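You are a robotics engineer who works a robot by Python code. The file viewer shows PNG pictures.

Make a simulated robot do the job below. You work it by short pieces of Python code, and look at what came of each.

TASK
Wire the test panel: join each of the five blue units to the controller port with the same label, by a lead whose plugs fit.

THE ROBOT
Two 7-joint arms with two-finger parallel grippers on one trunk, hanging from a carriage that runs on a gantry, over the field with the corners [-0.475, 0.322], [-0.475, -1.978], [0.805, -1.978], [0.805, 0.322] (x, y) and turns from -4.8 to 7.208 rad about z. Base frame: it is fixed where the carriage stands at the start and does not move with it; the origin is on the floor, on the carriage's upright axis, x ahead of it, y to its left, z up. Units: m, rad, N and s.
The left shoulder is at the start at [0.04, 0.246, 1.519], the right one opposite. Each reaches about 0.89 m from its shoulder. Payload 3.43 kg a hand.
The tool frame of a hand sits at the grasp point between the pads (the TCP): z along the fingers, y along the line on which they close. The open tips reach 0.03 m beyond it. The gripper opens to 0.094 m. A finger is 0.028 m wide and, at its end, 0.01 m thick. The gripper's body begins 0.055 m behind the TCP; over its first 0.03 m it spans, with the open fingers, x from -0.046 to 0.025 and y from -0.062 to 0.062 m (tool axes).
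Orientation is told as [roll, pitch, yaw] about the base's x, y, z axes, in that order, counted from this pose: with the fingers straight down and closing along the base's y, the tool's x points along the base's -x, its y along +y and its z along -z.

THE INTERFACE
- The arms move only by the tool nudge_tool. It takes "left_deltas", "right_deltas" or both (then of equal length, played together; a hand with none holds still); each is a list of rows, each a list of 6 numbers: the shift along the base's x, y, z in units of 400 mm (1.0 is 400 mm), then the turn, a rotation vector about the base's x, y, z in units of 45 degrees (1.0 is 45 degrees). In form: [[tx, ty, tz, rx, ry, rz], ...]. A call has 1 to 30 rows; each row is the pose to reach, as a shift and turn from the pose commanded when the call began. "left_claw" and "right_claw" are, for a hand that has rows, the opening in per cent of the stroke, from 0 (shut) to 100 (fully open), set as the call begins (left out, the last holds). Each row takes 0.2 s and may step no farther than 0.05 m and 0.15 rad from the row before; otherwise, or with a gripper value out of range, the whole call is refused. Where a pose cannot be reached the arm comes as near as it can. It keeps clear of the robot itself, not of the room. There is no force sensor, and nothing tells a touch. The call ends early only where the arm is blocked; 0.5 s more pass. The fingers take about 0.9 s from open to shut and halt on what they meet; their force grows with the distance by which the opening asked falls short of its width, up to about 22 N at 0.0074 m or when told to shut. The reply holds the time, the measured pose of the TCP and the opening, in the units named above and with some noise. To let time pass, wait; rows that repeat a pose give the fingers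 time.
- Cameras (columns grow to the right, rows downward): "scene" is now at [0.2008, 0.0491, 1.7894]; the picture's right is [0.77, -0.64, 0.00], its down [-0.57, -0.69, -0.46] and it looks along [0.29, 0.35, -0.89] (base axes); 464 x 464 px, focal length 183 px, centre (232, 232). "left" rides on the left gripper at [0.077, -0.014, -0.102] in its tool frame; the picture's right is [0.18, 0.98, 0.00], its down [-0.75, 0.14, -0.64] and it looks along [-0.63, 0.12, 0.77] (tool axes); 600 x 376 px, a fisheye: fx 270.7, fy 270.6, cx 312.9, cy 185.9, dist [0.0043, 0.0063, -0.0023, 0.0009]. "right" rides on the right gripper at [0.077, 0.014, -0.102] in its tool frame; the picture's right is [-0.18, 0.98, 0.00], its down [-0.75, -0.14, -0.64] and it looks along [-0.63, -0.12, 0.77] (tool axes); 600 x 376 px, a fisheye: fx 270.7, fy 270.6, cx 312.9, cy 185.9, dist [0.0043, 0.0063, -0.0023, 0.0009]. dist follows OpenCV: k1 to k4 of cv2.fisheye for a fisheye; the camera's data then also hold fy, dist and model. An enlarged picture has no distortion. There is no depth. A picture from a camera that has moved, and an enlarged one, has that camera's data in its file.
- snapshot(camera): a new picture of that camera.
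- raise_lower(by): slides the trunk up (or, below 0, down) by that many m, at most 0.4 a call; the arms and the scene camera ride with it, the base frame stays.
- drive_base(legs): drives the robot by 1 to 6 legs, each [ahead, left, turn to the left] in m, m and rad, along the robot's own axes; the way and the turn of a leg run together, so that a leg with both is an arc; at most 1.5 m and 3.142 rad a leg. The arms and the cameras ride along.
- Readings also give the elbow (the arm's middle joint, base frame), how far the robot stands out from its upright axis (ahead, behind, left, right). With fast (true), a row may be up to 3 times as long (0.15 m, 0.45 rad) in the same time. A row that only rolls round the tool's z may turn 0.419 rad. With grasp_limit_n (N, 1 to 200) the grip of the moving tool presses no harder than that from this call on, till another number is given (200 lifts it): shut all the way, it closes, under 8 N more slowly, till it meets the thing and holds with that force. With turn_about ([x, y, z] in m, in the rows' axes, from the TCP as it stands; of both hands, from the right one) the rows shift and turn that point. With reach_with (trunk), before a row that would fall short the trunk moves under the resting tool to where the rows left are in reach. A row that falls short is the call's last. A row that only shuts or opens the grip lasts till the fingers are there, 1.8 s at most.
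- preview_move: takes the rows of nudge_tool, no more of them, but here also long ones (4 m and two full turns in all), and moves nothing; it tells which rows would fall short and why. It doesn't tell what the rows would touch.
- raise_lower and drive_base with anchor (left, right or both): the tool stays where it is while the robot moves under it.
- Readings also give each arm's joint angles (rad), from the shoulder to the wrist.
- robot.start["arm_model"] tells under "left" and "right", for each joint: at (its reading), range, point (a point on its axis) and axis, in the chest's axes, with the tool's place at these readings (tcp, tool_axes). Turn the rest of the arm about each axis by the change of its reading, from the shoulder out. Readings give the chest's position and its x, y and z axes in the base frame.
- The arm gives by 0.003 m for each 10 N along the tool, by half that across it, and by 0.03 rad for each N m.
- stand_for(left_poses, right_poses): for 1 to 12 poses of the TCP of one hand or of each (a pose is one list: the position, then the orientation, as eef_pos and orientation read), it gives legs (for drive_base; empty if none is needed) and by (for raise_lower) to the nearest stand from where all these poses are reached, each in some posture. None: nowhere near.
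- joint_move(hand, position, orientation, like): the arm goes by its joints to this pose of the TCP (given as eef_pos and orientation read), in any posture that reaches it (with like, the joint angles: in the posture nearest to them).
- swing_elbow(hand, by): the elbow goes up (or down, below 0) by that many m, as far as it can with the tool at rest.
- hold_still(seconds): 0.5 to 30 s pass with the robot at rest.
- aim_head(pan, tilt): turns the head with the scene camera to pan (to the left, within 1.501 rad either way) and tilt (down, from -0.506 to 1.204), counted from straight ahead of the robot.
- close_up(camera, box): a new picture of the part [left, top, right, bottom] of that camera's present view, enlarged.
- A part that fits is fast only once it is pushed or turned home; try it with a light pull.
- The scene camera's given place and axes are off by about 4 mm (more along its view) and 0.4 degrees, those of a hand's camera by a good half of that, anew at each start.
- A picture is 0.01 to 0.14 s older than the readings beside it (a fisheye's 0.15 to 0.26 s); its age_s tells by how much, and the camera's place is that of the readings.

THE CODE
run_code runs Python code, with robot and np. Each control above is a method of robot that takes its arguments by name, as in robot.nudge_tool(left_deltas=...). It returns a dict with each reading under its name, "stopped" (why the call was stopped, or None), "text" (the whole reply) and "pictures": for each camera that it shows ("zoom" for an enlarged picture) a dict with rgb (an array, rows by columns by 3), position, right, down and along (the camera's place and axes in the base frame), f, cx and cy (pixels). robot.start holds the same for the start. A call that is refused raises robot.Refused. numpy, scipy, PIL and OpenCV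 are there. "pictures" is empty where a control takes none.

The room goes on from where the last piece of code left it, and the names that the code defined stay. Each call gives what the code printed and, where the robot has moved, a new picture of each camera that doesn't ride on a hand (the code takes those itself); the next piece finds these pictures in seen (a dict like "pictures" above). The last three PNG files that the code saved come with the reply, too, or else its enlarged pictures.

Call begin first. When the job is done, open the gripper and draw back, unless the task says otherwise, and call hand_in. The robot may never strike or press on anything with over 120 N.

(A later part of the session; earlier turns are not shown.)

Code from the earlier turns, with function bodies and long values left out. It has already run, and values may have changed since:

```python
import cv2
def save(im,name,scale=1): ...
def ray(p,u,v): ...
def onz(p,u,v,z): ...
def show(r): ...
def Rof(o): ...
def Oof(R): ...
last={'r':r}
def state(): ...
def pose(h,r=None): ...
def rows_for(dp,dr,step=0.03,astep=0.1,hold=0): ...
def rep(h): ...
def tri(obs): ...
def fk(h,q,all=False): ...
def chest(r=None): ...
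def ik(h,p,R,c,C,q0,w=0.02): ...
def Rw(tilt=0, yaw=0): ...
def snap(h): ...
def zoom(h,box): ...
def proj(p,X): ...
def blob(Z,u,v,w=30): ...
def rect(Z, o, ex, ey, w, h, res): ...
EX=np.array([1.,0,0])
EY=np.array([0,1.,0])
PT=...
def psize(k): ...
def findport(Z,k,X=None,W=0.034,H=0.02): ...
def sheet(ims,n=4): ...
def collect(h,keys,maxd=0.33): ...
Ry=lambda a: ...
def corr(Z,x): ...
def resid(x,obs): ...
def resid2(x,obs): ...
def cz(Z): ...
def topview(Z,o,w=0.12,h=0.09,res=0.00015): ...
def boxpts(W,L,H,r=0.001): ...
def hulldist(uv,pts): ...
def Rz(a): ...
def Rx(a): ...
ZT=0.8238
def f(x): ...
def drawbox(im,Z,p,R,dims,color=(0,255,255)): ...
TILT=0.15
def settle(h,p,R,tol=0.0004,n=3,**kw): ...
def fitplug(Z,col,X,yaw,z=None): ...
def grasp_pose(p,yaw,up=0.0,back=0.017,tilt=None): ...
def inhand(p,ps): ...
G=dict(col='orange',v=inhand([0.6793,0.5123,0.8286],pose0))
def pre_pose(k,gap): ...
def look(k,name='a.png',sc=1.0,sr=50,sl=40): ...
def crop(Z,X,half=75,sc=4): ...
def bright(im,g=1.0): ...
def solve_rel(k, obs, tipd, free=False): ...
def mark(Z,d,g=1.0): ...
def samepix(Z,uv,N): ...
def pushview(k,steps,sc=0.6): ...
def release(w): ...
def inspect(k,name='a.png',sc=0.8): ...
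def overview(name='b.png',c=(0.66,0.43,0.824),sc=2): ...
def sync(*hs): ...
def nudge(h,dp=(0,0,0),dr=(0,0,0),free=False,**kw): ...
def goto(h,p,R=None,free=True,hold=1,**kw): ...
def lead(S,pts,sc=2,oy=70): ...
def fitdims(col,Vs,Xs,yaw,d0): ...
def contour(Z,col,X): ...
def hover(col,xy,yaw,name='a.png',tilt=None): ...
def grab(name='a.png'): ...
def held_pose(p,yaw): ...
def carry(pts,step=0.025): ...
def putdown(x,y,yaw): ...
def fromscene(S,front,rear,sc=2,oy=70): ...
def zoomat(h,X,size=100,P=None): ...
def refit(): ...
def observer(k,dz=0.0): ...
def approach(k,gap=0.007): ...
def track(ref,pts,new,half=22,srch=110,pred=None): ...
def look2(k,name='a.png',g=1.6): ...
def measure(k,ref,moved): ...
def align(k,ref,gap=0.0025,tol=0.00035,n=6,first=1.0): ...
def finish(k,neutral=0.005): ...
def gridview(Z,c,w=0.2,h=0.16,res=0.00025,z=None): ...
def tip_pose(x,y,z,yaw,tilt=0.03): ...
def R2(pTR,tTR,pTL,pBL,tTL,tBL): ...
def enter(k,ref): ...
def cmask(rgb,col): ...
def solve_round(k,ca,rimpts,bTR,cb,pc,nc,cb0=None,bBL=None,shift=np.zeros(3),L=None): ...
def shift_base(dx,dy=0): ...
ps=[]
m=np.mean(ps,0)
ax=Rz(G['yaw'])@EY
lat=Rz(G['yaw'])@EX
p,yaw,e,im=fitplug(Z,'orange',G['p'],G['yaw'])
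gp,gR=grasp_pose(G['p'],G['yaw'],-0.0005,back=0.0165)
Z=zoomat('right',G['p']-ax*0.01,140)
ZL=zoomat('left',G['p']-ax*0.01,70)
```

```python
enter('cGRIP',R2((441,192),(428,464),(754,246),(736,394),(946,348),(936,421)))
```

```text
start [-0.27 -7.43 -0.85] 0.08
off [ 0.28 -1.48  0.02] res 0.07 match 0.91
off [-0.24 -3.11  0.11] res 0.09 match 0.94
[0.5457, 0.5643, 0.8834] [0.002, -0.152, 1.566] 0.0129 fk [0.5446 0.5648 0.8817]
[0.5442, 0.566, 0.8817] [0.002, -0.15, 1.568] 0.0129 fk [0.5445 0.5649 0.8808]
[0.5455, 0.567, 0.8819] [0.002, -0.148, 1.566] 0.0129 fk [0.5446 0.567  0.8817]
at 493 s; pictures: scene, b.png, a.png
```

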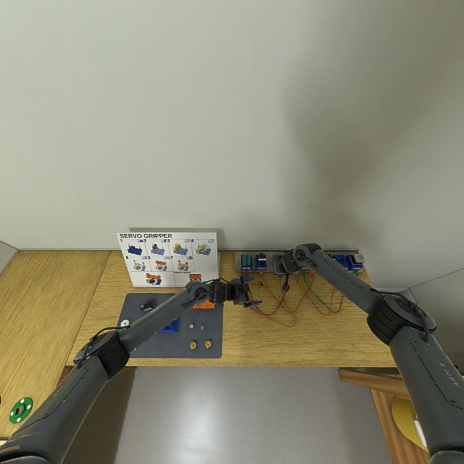

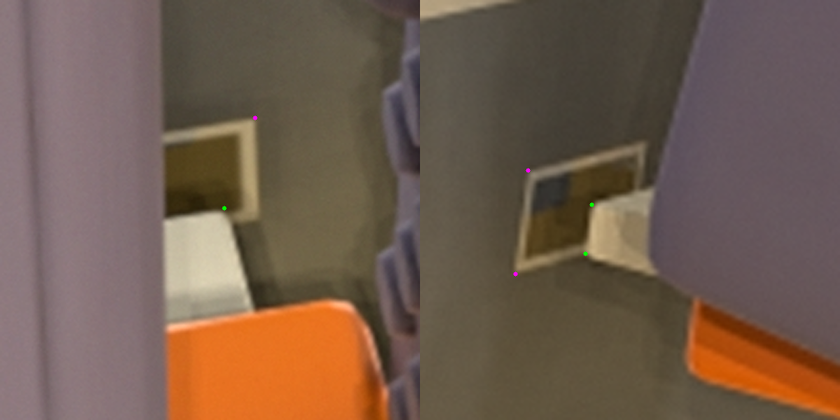

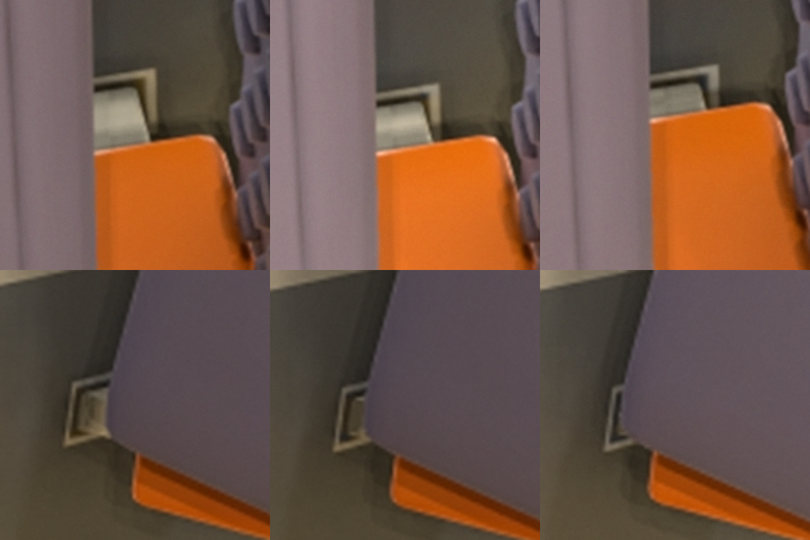

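```python
pushview('cGRIP',[0.003,0.003,0.002],0.4)
```

```text
[0.5456, 0.5689, 0.8811] [0.0, -0.144, 1.571] 0.0129 fk [0.546  0.5693 0.8814]
[0.5452, 0.571, 0.8828] [0.0, -0.146, 1.571] 0.0129 fk [0.546  0.5737 0.882 ]
[0.5452, 0.5712, 0.8829] [0.0, -0.141, 1.572] 0.0129 fk [0.5463 0.5724 0.8808]
at 495 s; pictures: scene, a.png
```

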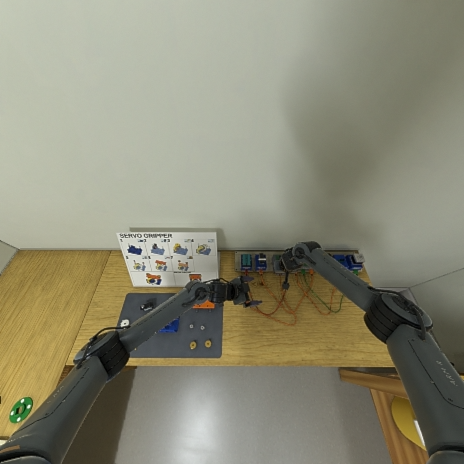

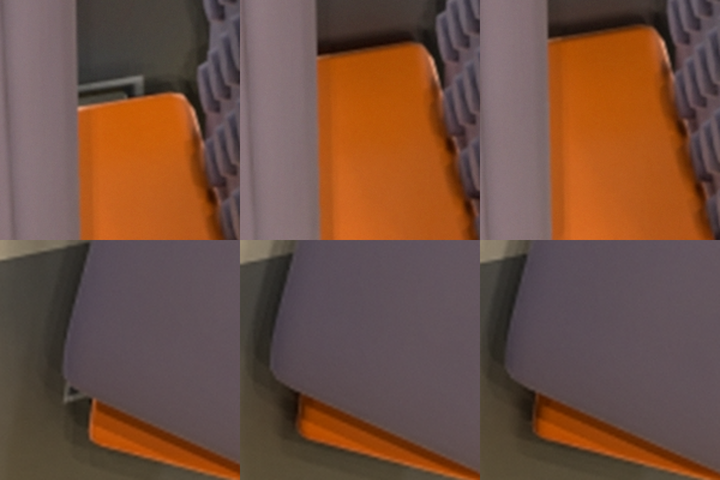

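```python
a,b=finish('cGRIP',0.005)
goto('left',[0.37,0.42,0.97]);goto('left',[0.12,0.38,0.98])
goto('right',[0.48,0.47,0.97])
shift_base(0.10)
goto('right',[0.40,0.46,0.94],Rw(0.05,0.2),claw=90);state();rep('right')
V1=zoomat('right',[0.40,0.43,0.83],220);save(gridview(V1,[0.41,0.43],0.16,0.13,0.00025,z=ZT+0.005),'b.png')
```

```text
pull: y 0.5712 -> 0.5708 [0.001, -0.155, 1.569]
right [0.5454, 0.5736, 0.8824] [0.001, -0.15, 1.572] 0.02 J [0.908, 0.478, -1.361, 1.005, -0.976, -0.463, 1.876] elb [0.6886, 0.3131, 1.2607] t 499.2
None [0.4139, 0.0181, 1.571] [0.4131, 0.0199, 1.4504]
right [0.3991, 0.462, 0.9393] [0.001, -0.052, 1.771] 0.0845 J [0.991, 0.103, -1.496, 1.216, -1.314, -0.574, 2.381] elb [0.6611, 0.3443, 1.2647] t 513.0
at 513 s; pictures: scene, a.png, b.png
```

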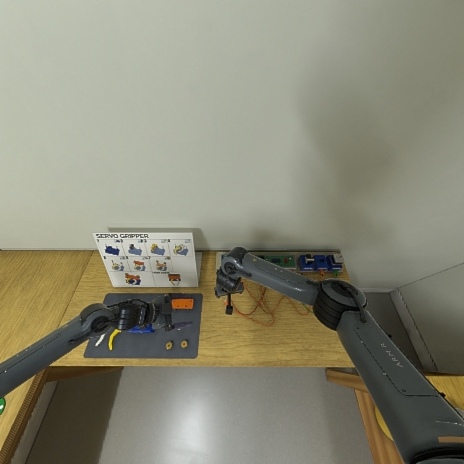

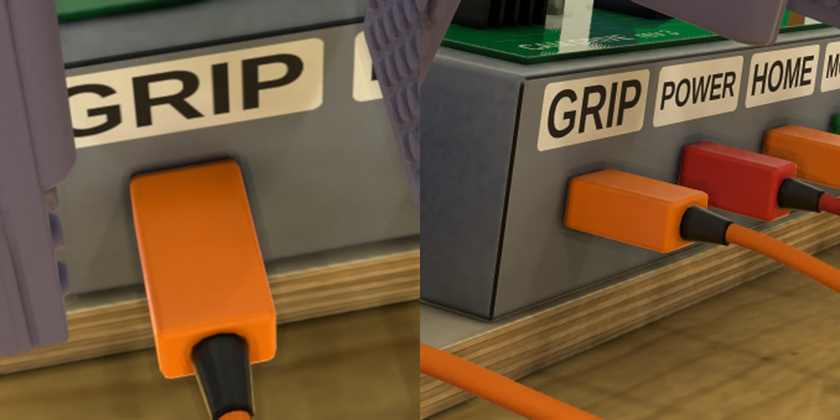

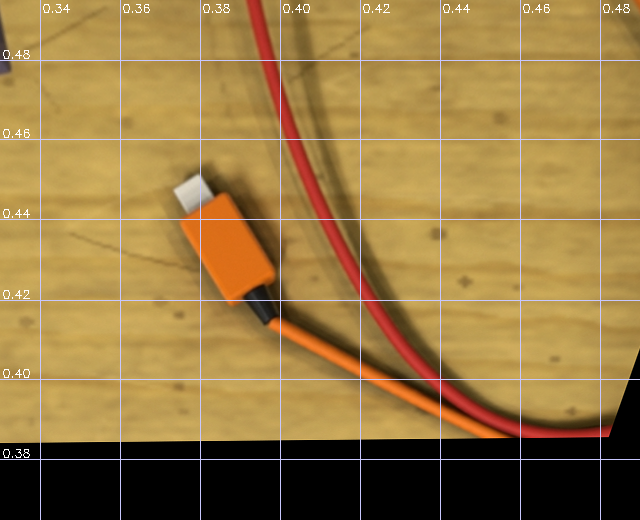

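```python
gp,gR=grasp_pose([0.381,0.443,0],0.58,0.03)
goto('right',gp,gR,claw=42);state();ps=[]
for dz in (0,0.004,-0.004):
    nudge('right',[0,0,dz],hold=2,free=True)
    Z=zoomat('right',[0.387,0.433,0.83],130);p,yaw,e,im=fitplug(Z,'orange',[0.381,0.443],0.58);print(p,yaw,e);ps.append(np.r_[p,yaw])
m=np.mean(ps,0);G.update(col='orange',p=m[:3],yaw=m[3],tilt=TILT)
gp,gR=grasp_pose(G['p'],G['yaw'],0.0,back=0.017)
goto('right',gp+[0,0,0.02],gR,claw=23,hold=3)
goto('right',gp+[0,0,0.002],gR,step=0.005);state()
Z=zoomat('right',G['p'],150);ZL=zoomat('left',G['p'],60);SO=overview('b.png',sc=1.6)
save(np.hstack([bright(Z['rgb'][::-1,::-1],1.2),ZL['rgb'][::-1,::-1]]),'a.png',0.85)
```

```text
[0.3809 0.4442 0.8286] 0.5495737531718132 0.5133815610876127
[0.3805 0.444  0.8286] 0.5546168009736574 0.6211062255183606
[0.3799 0.4449 0.8286] 0.5505976457145175 0.4300757346579758
at 520 s; pictures: scene, b.png, a.png
```

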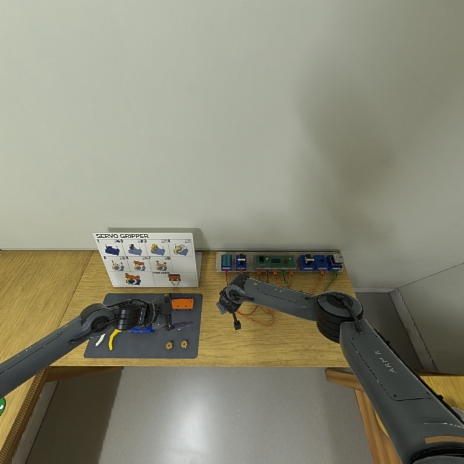

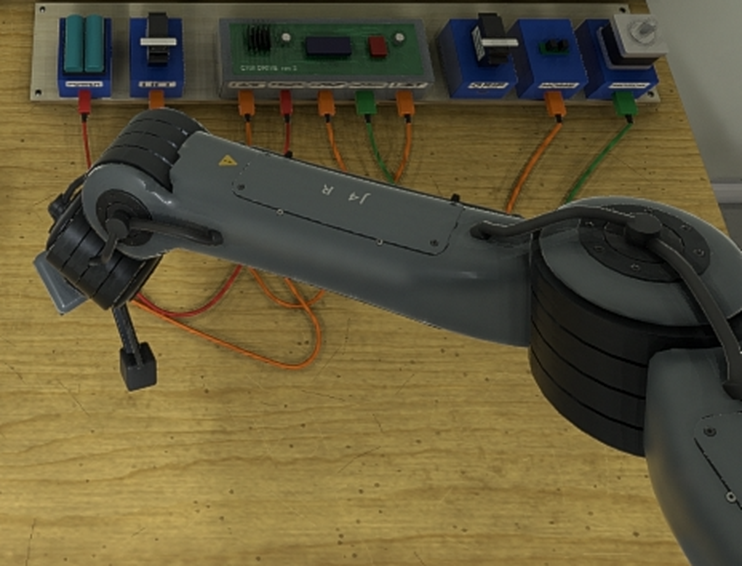

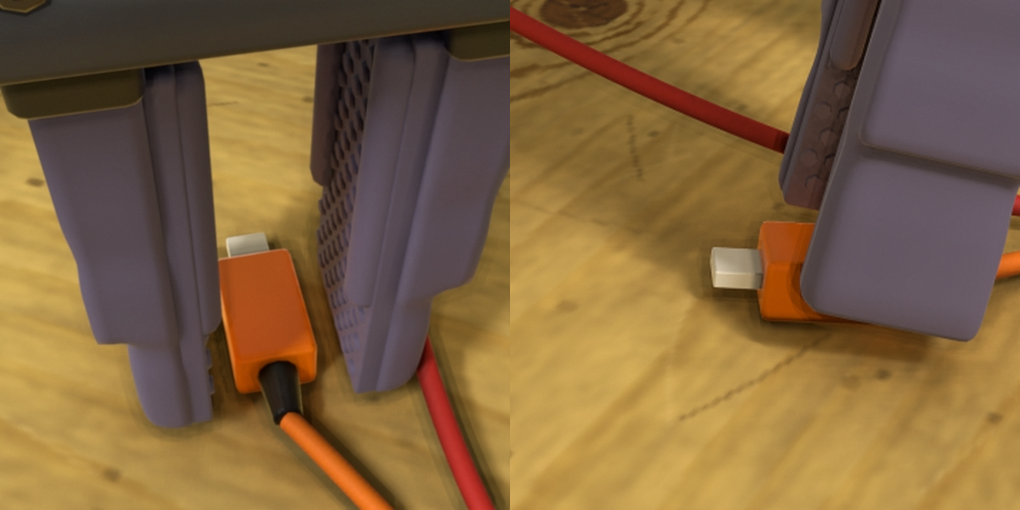

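```python
grab('c.png')
assert last['r']['right_finger_gap']>0.011
carry([(0.385,0.42,0.88,0.5),(0.46,0.42,0.97,0.4),(0.58,0.43,1.03,0.2),(0.73,0.45,1.01,0.0),(0.786,0.52,0.93,-0.05)],step=0.02);rep('right')
state();P=snap('right');save(P['rgb'][::-1,::-1],'a.png',1.3);S=overview(sc=1.6)
```

```text
right [0.3933, 0.427, 0.8554] [0.002, -0.15, 2.125] 0.0218 J [0.897, 0.126, -1.702, 1.206, -0.937, -0.597, 1.923] elb [0.6706, 0.3218, 1.2334] t 520.1
gap 0.0128
right [0.7862, 0.4997, 0.9568] [-0.004, -0.151, 1.52] 0.0128 J [1.21, 0.97, -1.803, 1.543, -0.902, -0.272, 2.138] elb [0.9212, 0.2608, 1.3708] t 531.2
at 532 s; pictures: scene, c.png, a.png, b.png
```

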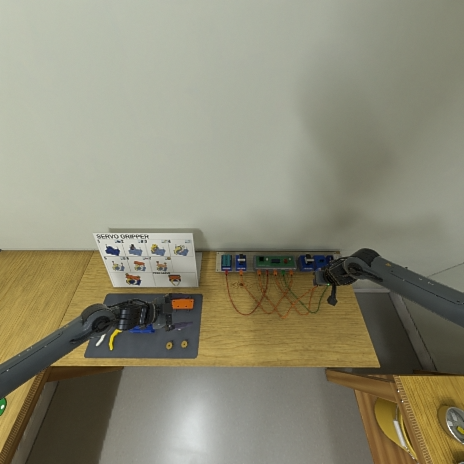

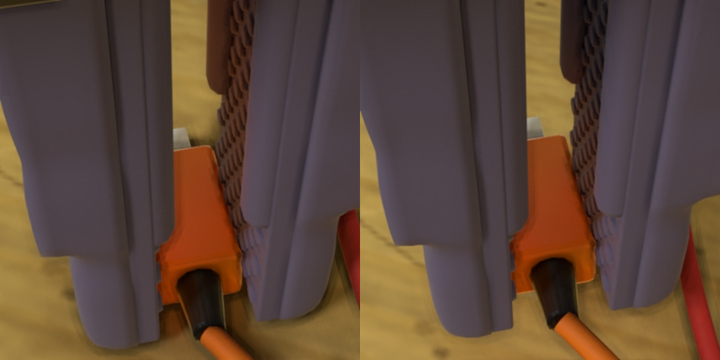

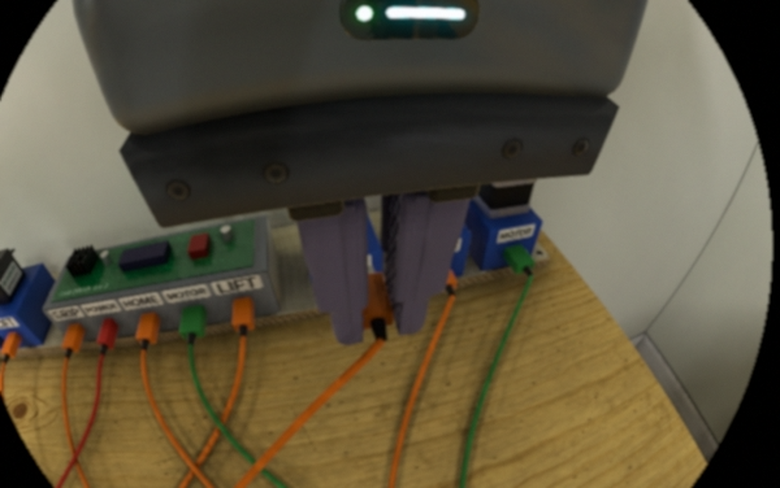

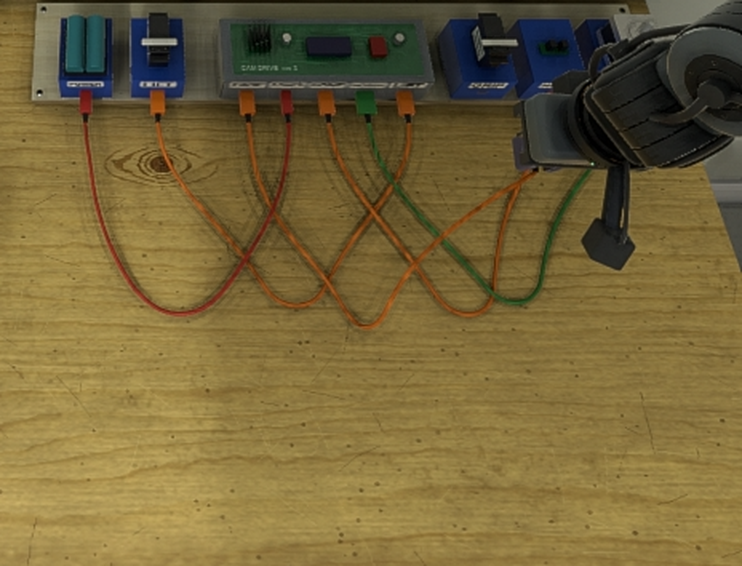

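```python
goto('left',[0.35,0.40,0.98]);goto('left',[0.62,0.45,0.96]);goto('left',[0.625,0.465,0.92]);rep('left')
approach('uGRIP');state()
ca,cb=look2('uGRIP')
```

```text
left [0.6239, 0.4636, 0.9191] [-0.001, -0.851, 0.27] 0.0942 J [0.579, -0.017, -1.187, 1.044, -0.483, -0.29, 0.463] elb [0.2003, 0.2532, 1.171] t 536.6
right [0.7847, 0.5553, 0.8806] [-0.002, -0.153, 1.569] 0.0128 J [1.112, 0.716, -1.836, 1.086, -0.77, -0.117, 1.96] elb [0.8602, 0.305, 1.321] t 539.0
at 539 s; pictures: scene, a.png
```

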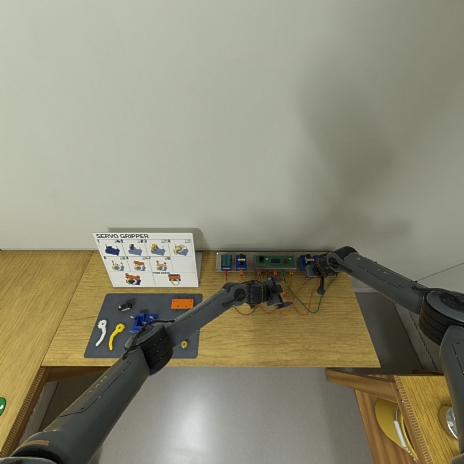

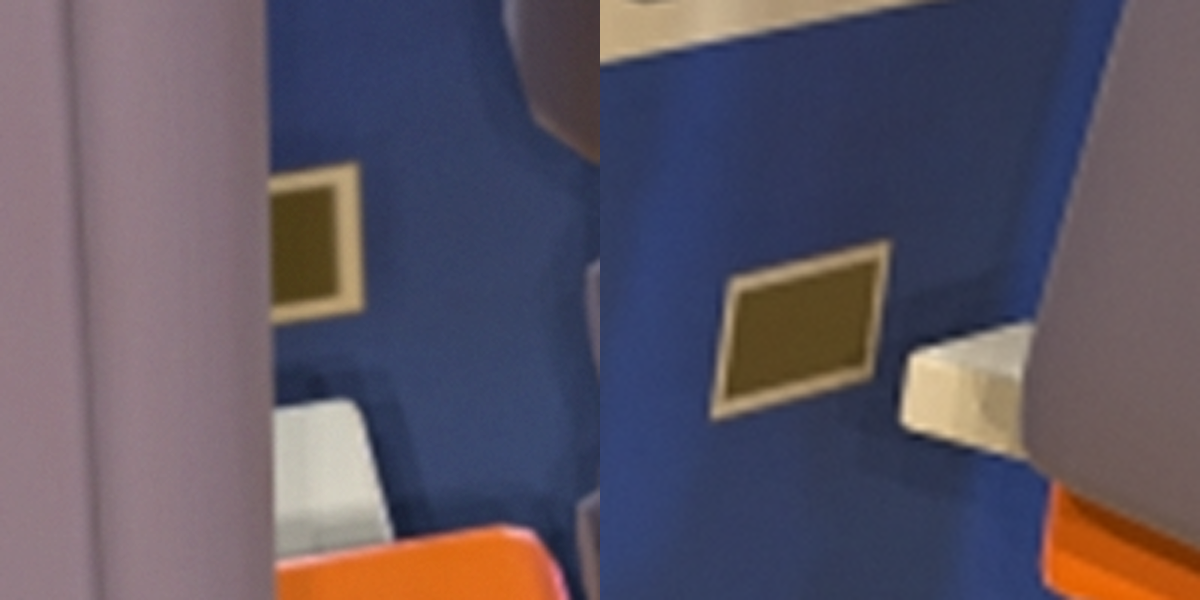

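```python
enter('uGRIP',R2((359,160),(354,396),(729,277),(711,422),(909,353),(899,425)))
```

```text
start [ 0.06 -6.86 -0.2 ] 0.12
off [ 0.16 -2.12 -0.42] res 0.09 match 0.94
[0.7838, 0.5628, 0.8816] [-0.002, -0.151, 1.568] 0.0128 fk [0.7849 0.5634 0.8799]
[0.784, 0.5654, 0.8827] [-0.002, -0.146, 1.568] 0.0128 fk [0.7858 0.5641 0.8799]
[0.7839, 0.5659, 0.8827] [-0.002, -0.144, 1.57] 0.0128 fk [0.7856 0.5641 0.8796]
at 543 s; pictures: scene, b.png, a.png
```

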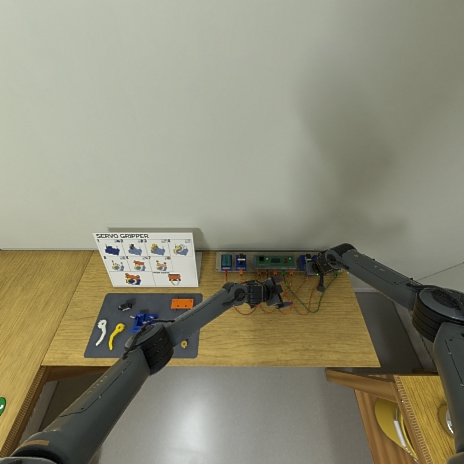

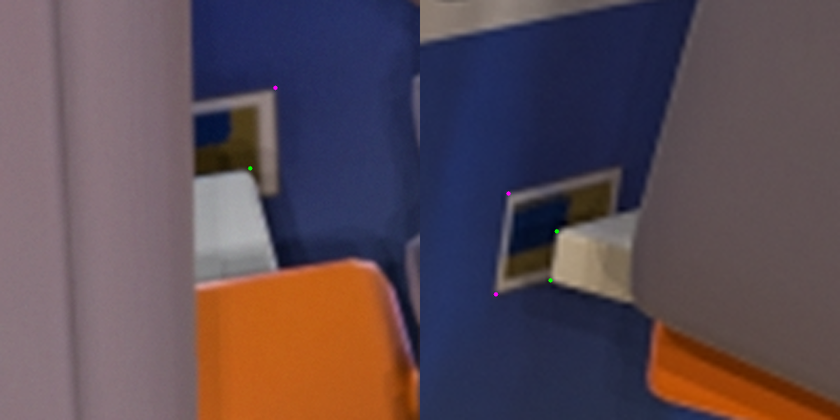

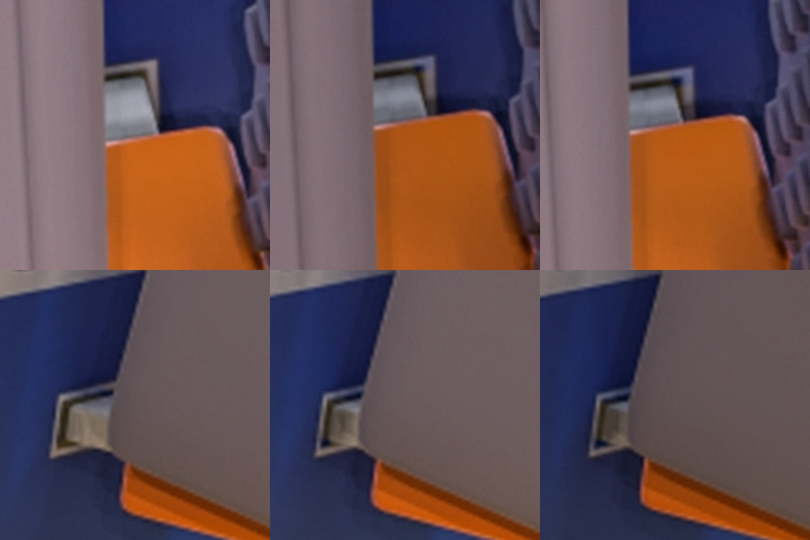

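```python
pushview('uGRIP',[0.003,0.003,0.002],0.4)
```

```text
[0.7848, 0.5654, 0.881] [-0.003, -0.142, 1.571] 0.0128 fk [0.786  0.5676 0.8815]
[0.785, 0.5707, 0.8811] [-0.003, -0.144, 1.571] 0.0128 fk [0.7846 0.5703 0.8811]
[0.7849, 0.5726, 0.8816] [-0.003, -0.142, 1.571] 0.0128 fk [0.7852 0.5723 0.8818]
at 545 s; pictures: scene, a.png
```

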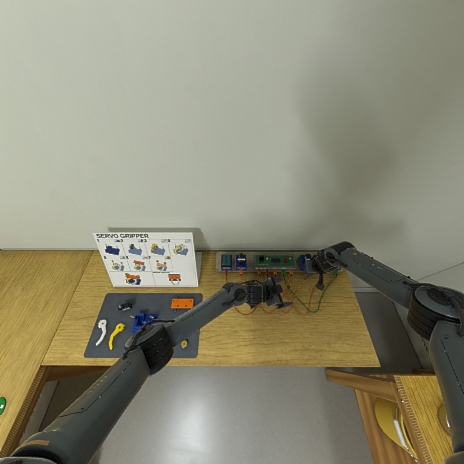

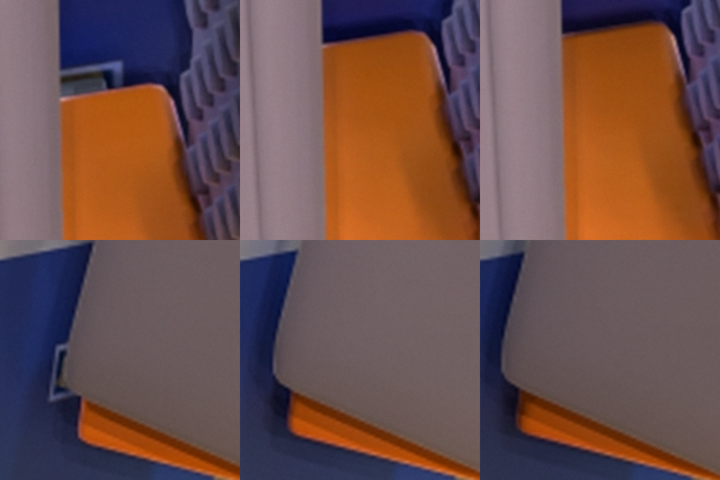

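```python
nudge('right',[0,0.001,0],hold=2);print(pose('right')[0])
a,b=finish('uGRIP',0.006)
goto('left',[0.60,0.44,0.98]);goto('left',[0.15,0.36,1.02])
nudge('right',[0,0,0.05],claw=100,hold=4)
ims=[]
for x,ks in((0.87,('uMOTOR','uHOME')),(0.76,('uGRIP','cLIFT')),(0.645,('cMOTOR','cHOME')),(0.565,('cPOWER','cGRIP')),(0.44,('uLIFT','uPOWER'))):
    goto('right',[x,0.575,0.995],Rw(0.1,0.0));state()
    for k in ks:
        Z=zoomat('right',PT[k],75)
        im=np.ascontiguousarray(bright(rect(cz(Z),PT[k]+[0,-0.003,0.0047],EX,-EY,0.044,0.06,0.00018),1.3));cv2.putText(im,k,(3,325),0,0.6,(255,255,0),2);ims.append(im)
save(sheet(ims[::-1],5),'b.png')
```

```text
[0.7849 0.5726 0.8817]
pull: y 0.5726 -> 0.5722 [-0.001, -0.154, 1.569]
right [0.7848, 0.5722, 0.8814] [-0.003, -0.151, 1.571] 0.0201 J [1.112, 0.667, -1.822, 0.995, -0.789, -0.08, 1.932] elb [0.8471, 0.3125, 1.3188] t 549.1
at 566 s; pictures: scene, a.png, b.png
```

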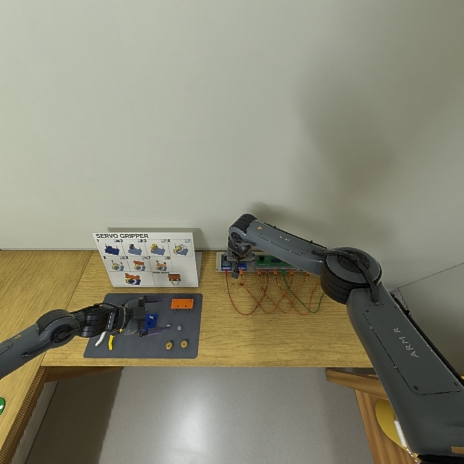

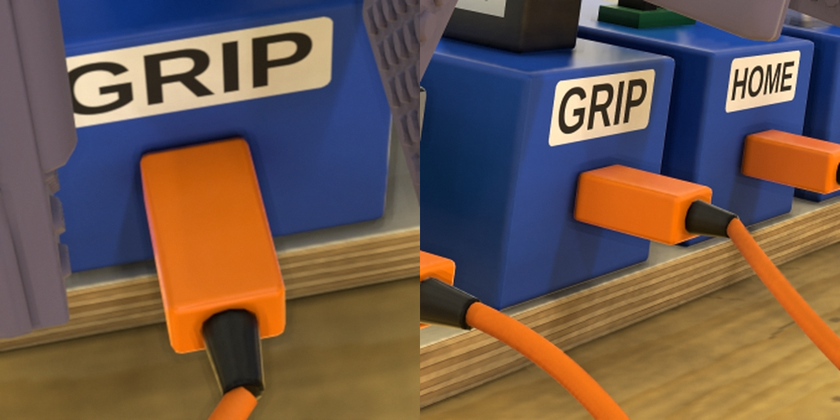

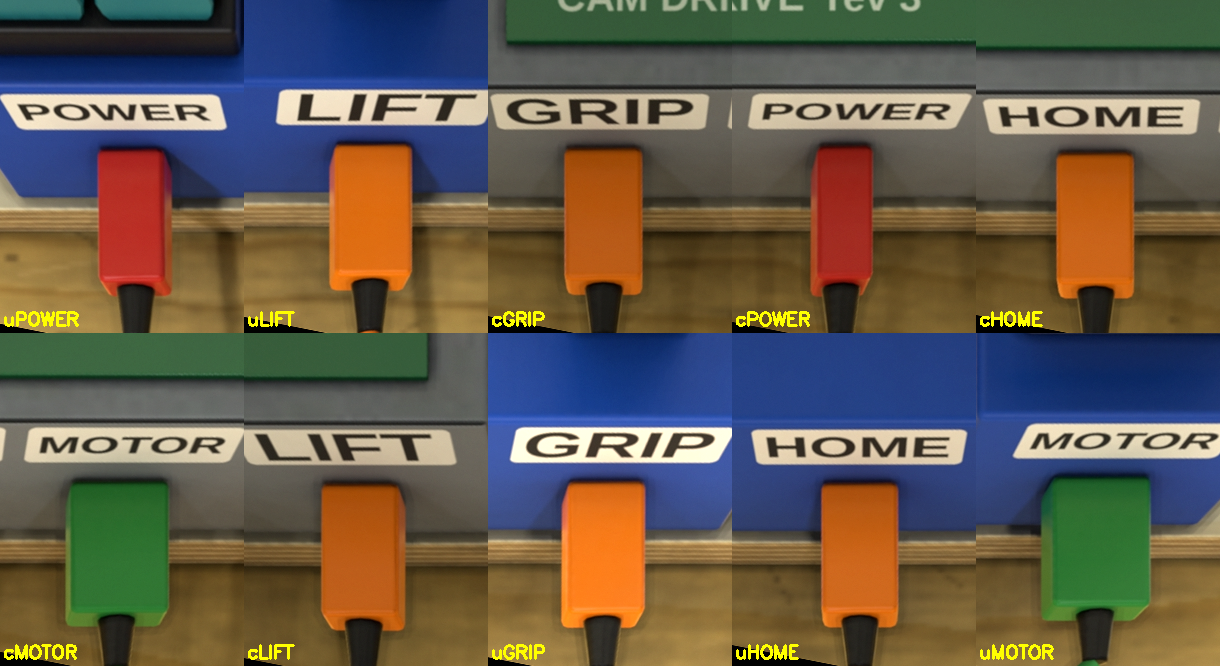

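```python
goto('right',[0.60,0.50,1.04]);goto('right',[0.90,0.38,1.08])
goto('left',[0.10,0.33,1.08])
r=robot.drive_base(legs=[[-0.06,-0.15,0.0]]);last['r']=r;show(r)
r=robot.hold_still(seconds=3);last['r']=r
S=overview('a.png',c=(0.64,0.45,0.824),sc=2.3)
Sc=snap('scene');u,v=proj(Sc,np.array([0.1,0.42,0.824]))[0];Z=zoom('scene',[u-70,v-70,u+70,v+70]);save(Z['rgb'],'b.png',1.5)
```

```text
stopped None
time_s 573.3
left_eef_pos [0.2489, 0.2706, 1.0807]
left_orientation [-0.001, -0.85, 0.271]
left_finger_gap 0.0942
right_eef_pos [1.05, 0.3207, 1.0799]
right_orientation [-0.002, -0.1, 1.57]
right_finger_gap 0.0939
robot x, y, heading [0.5628, -0.0401, 1.568]
chest position [0.5637, -0.0411, 1.4493]
at 576 s; pictures: scene, a.png, b.png
```

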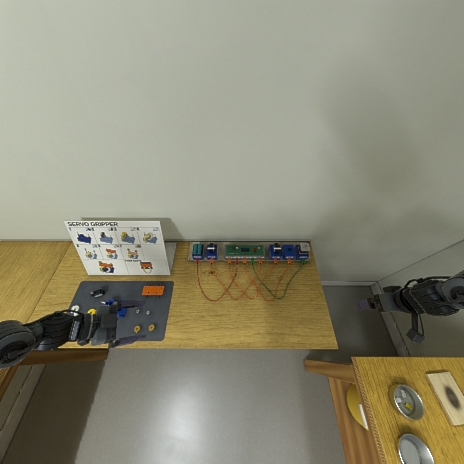

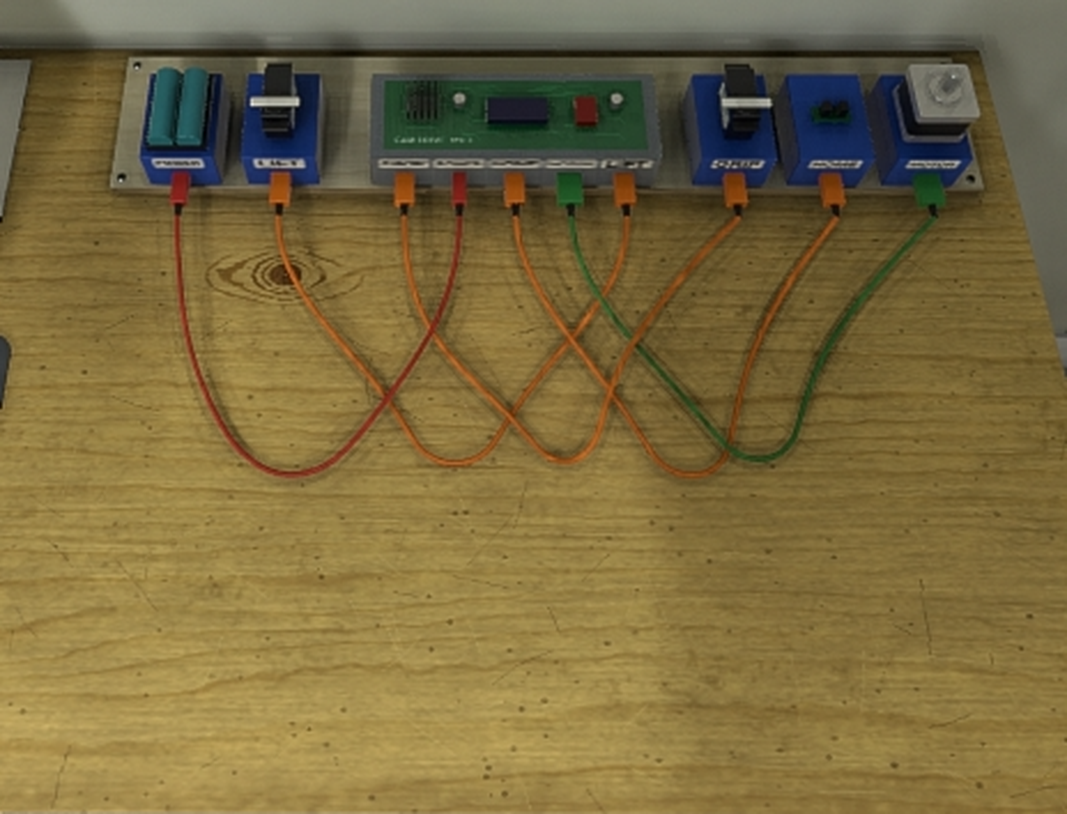

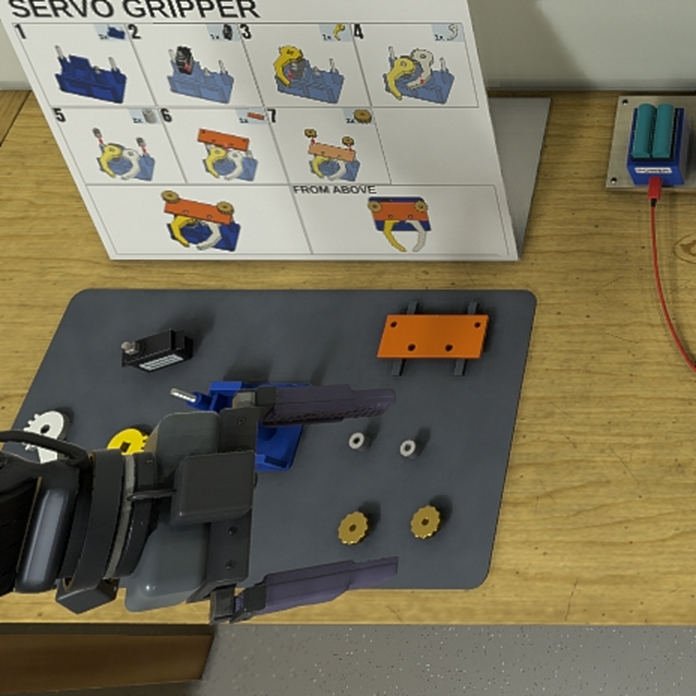

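Request:
hand_in()

```text
Handed in.
```

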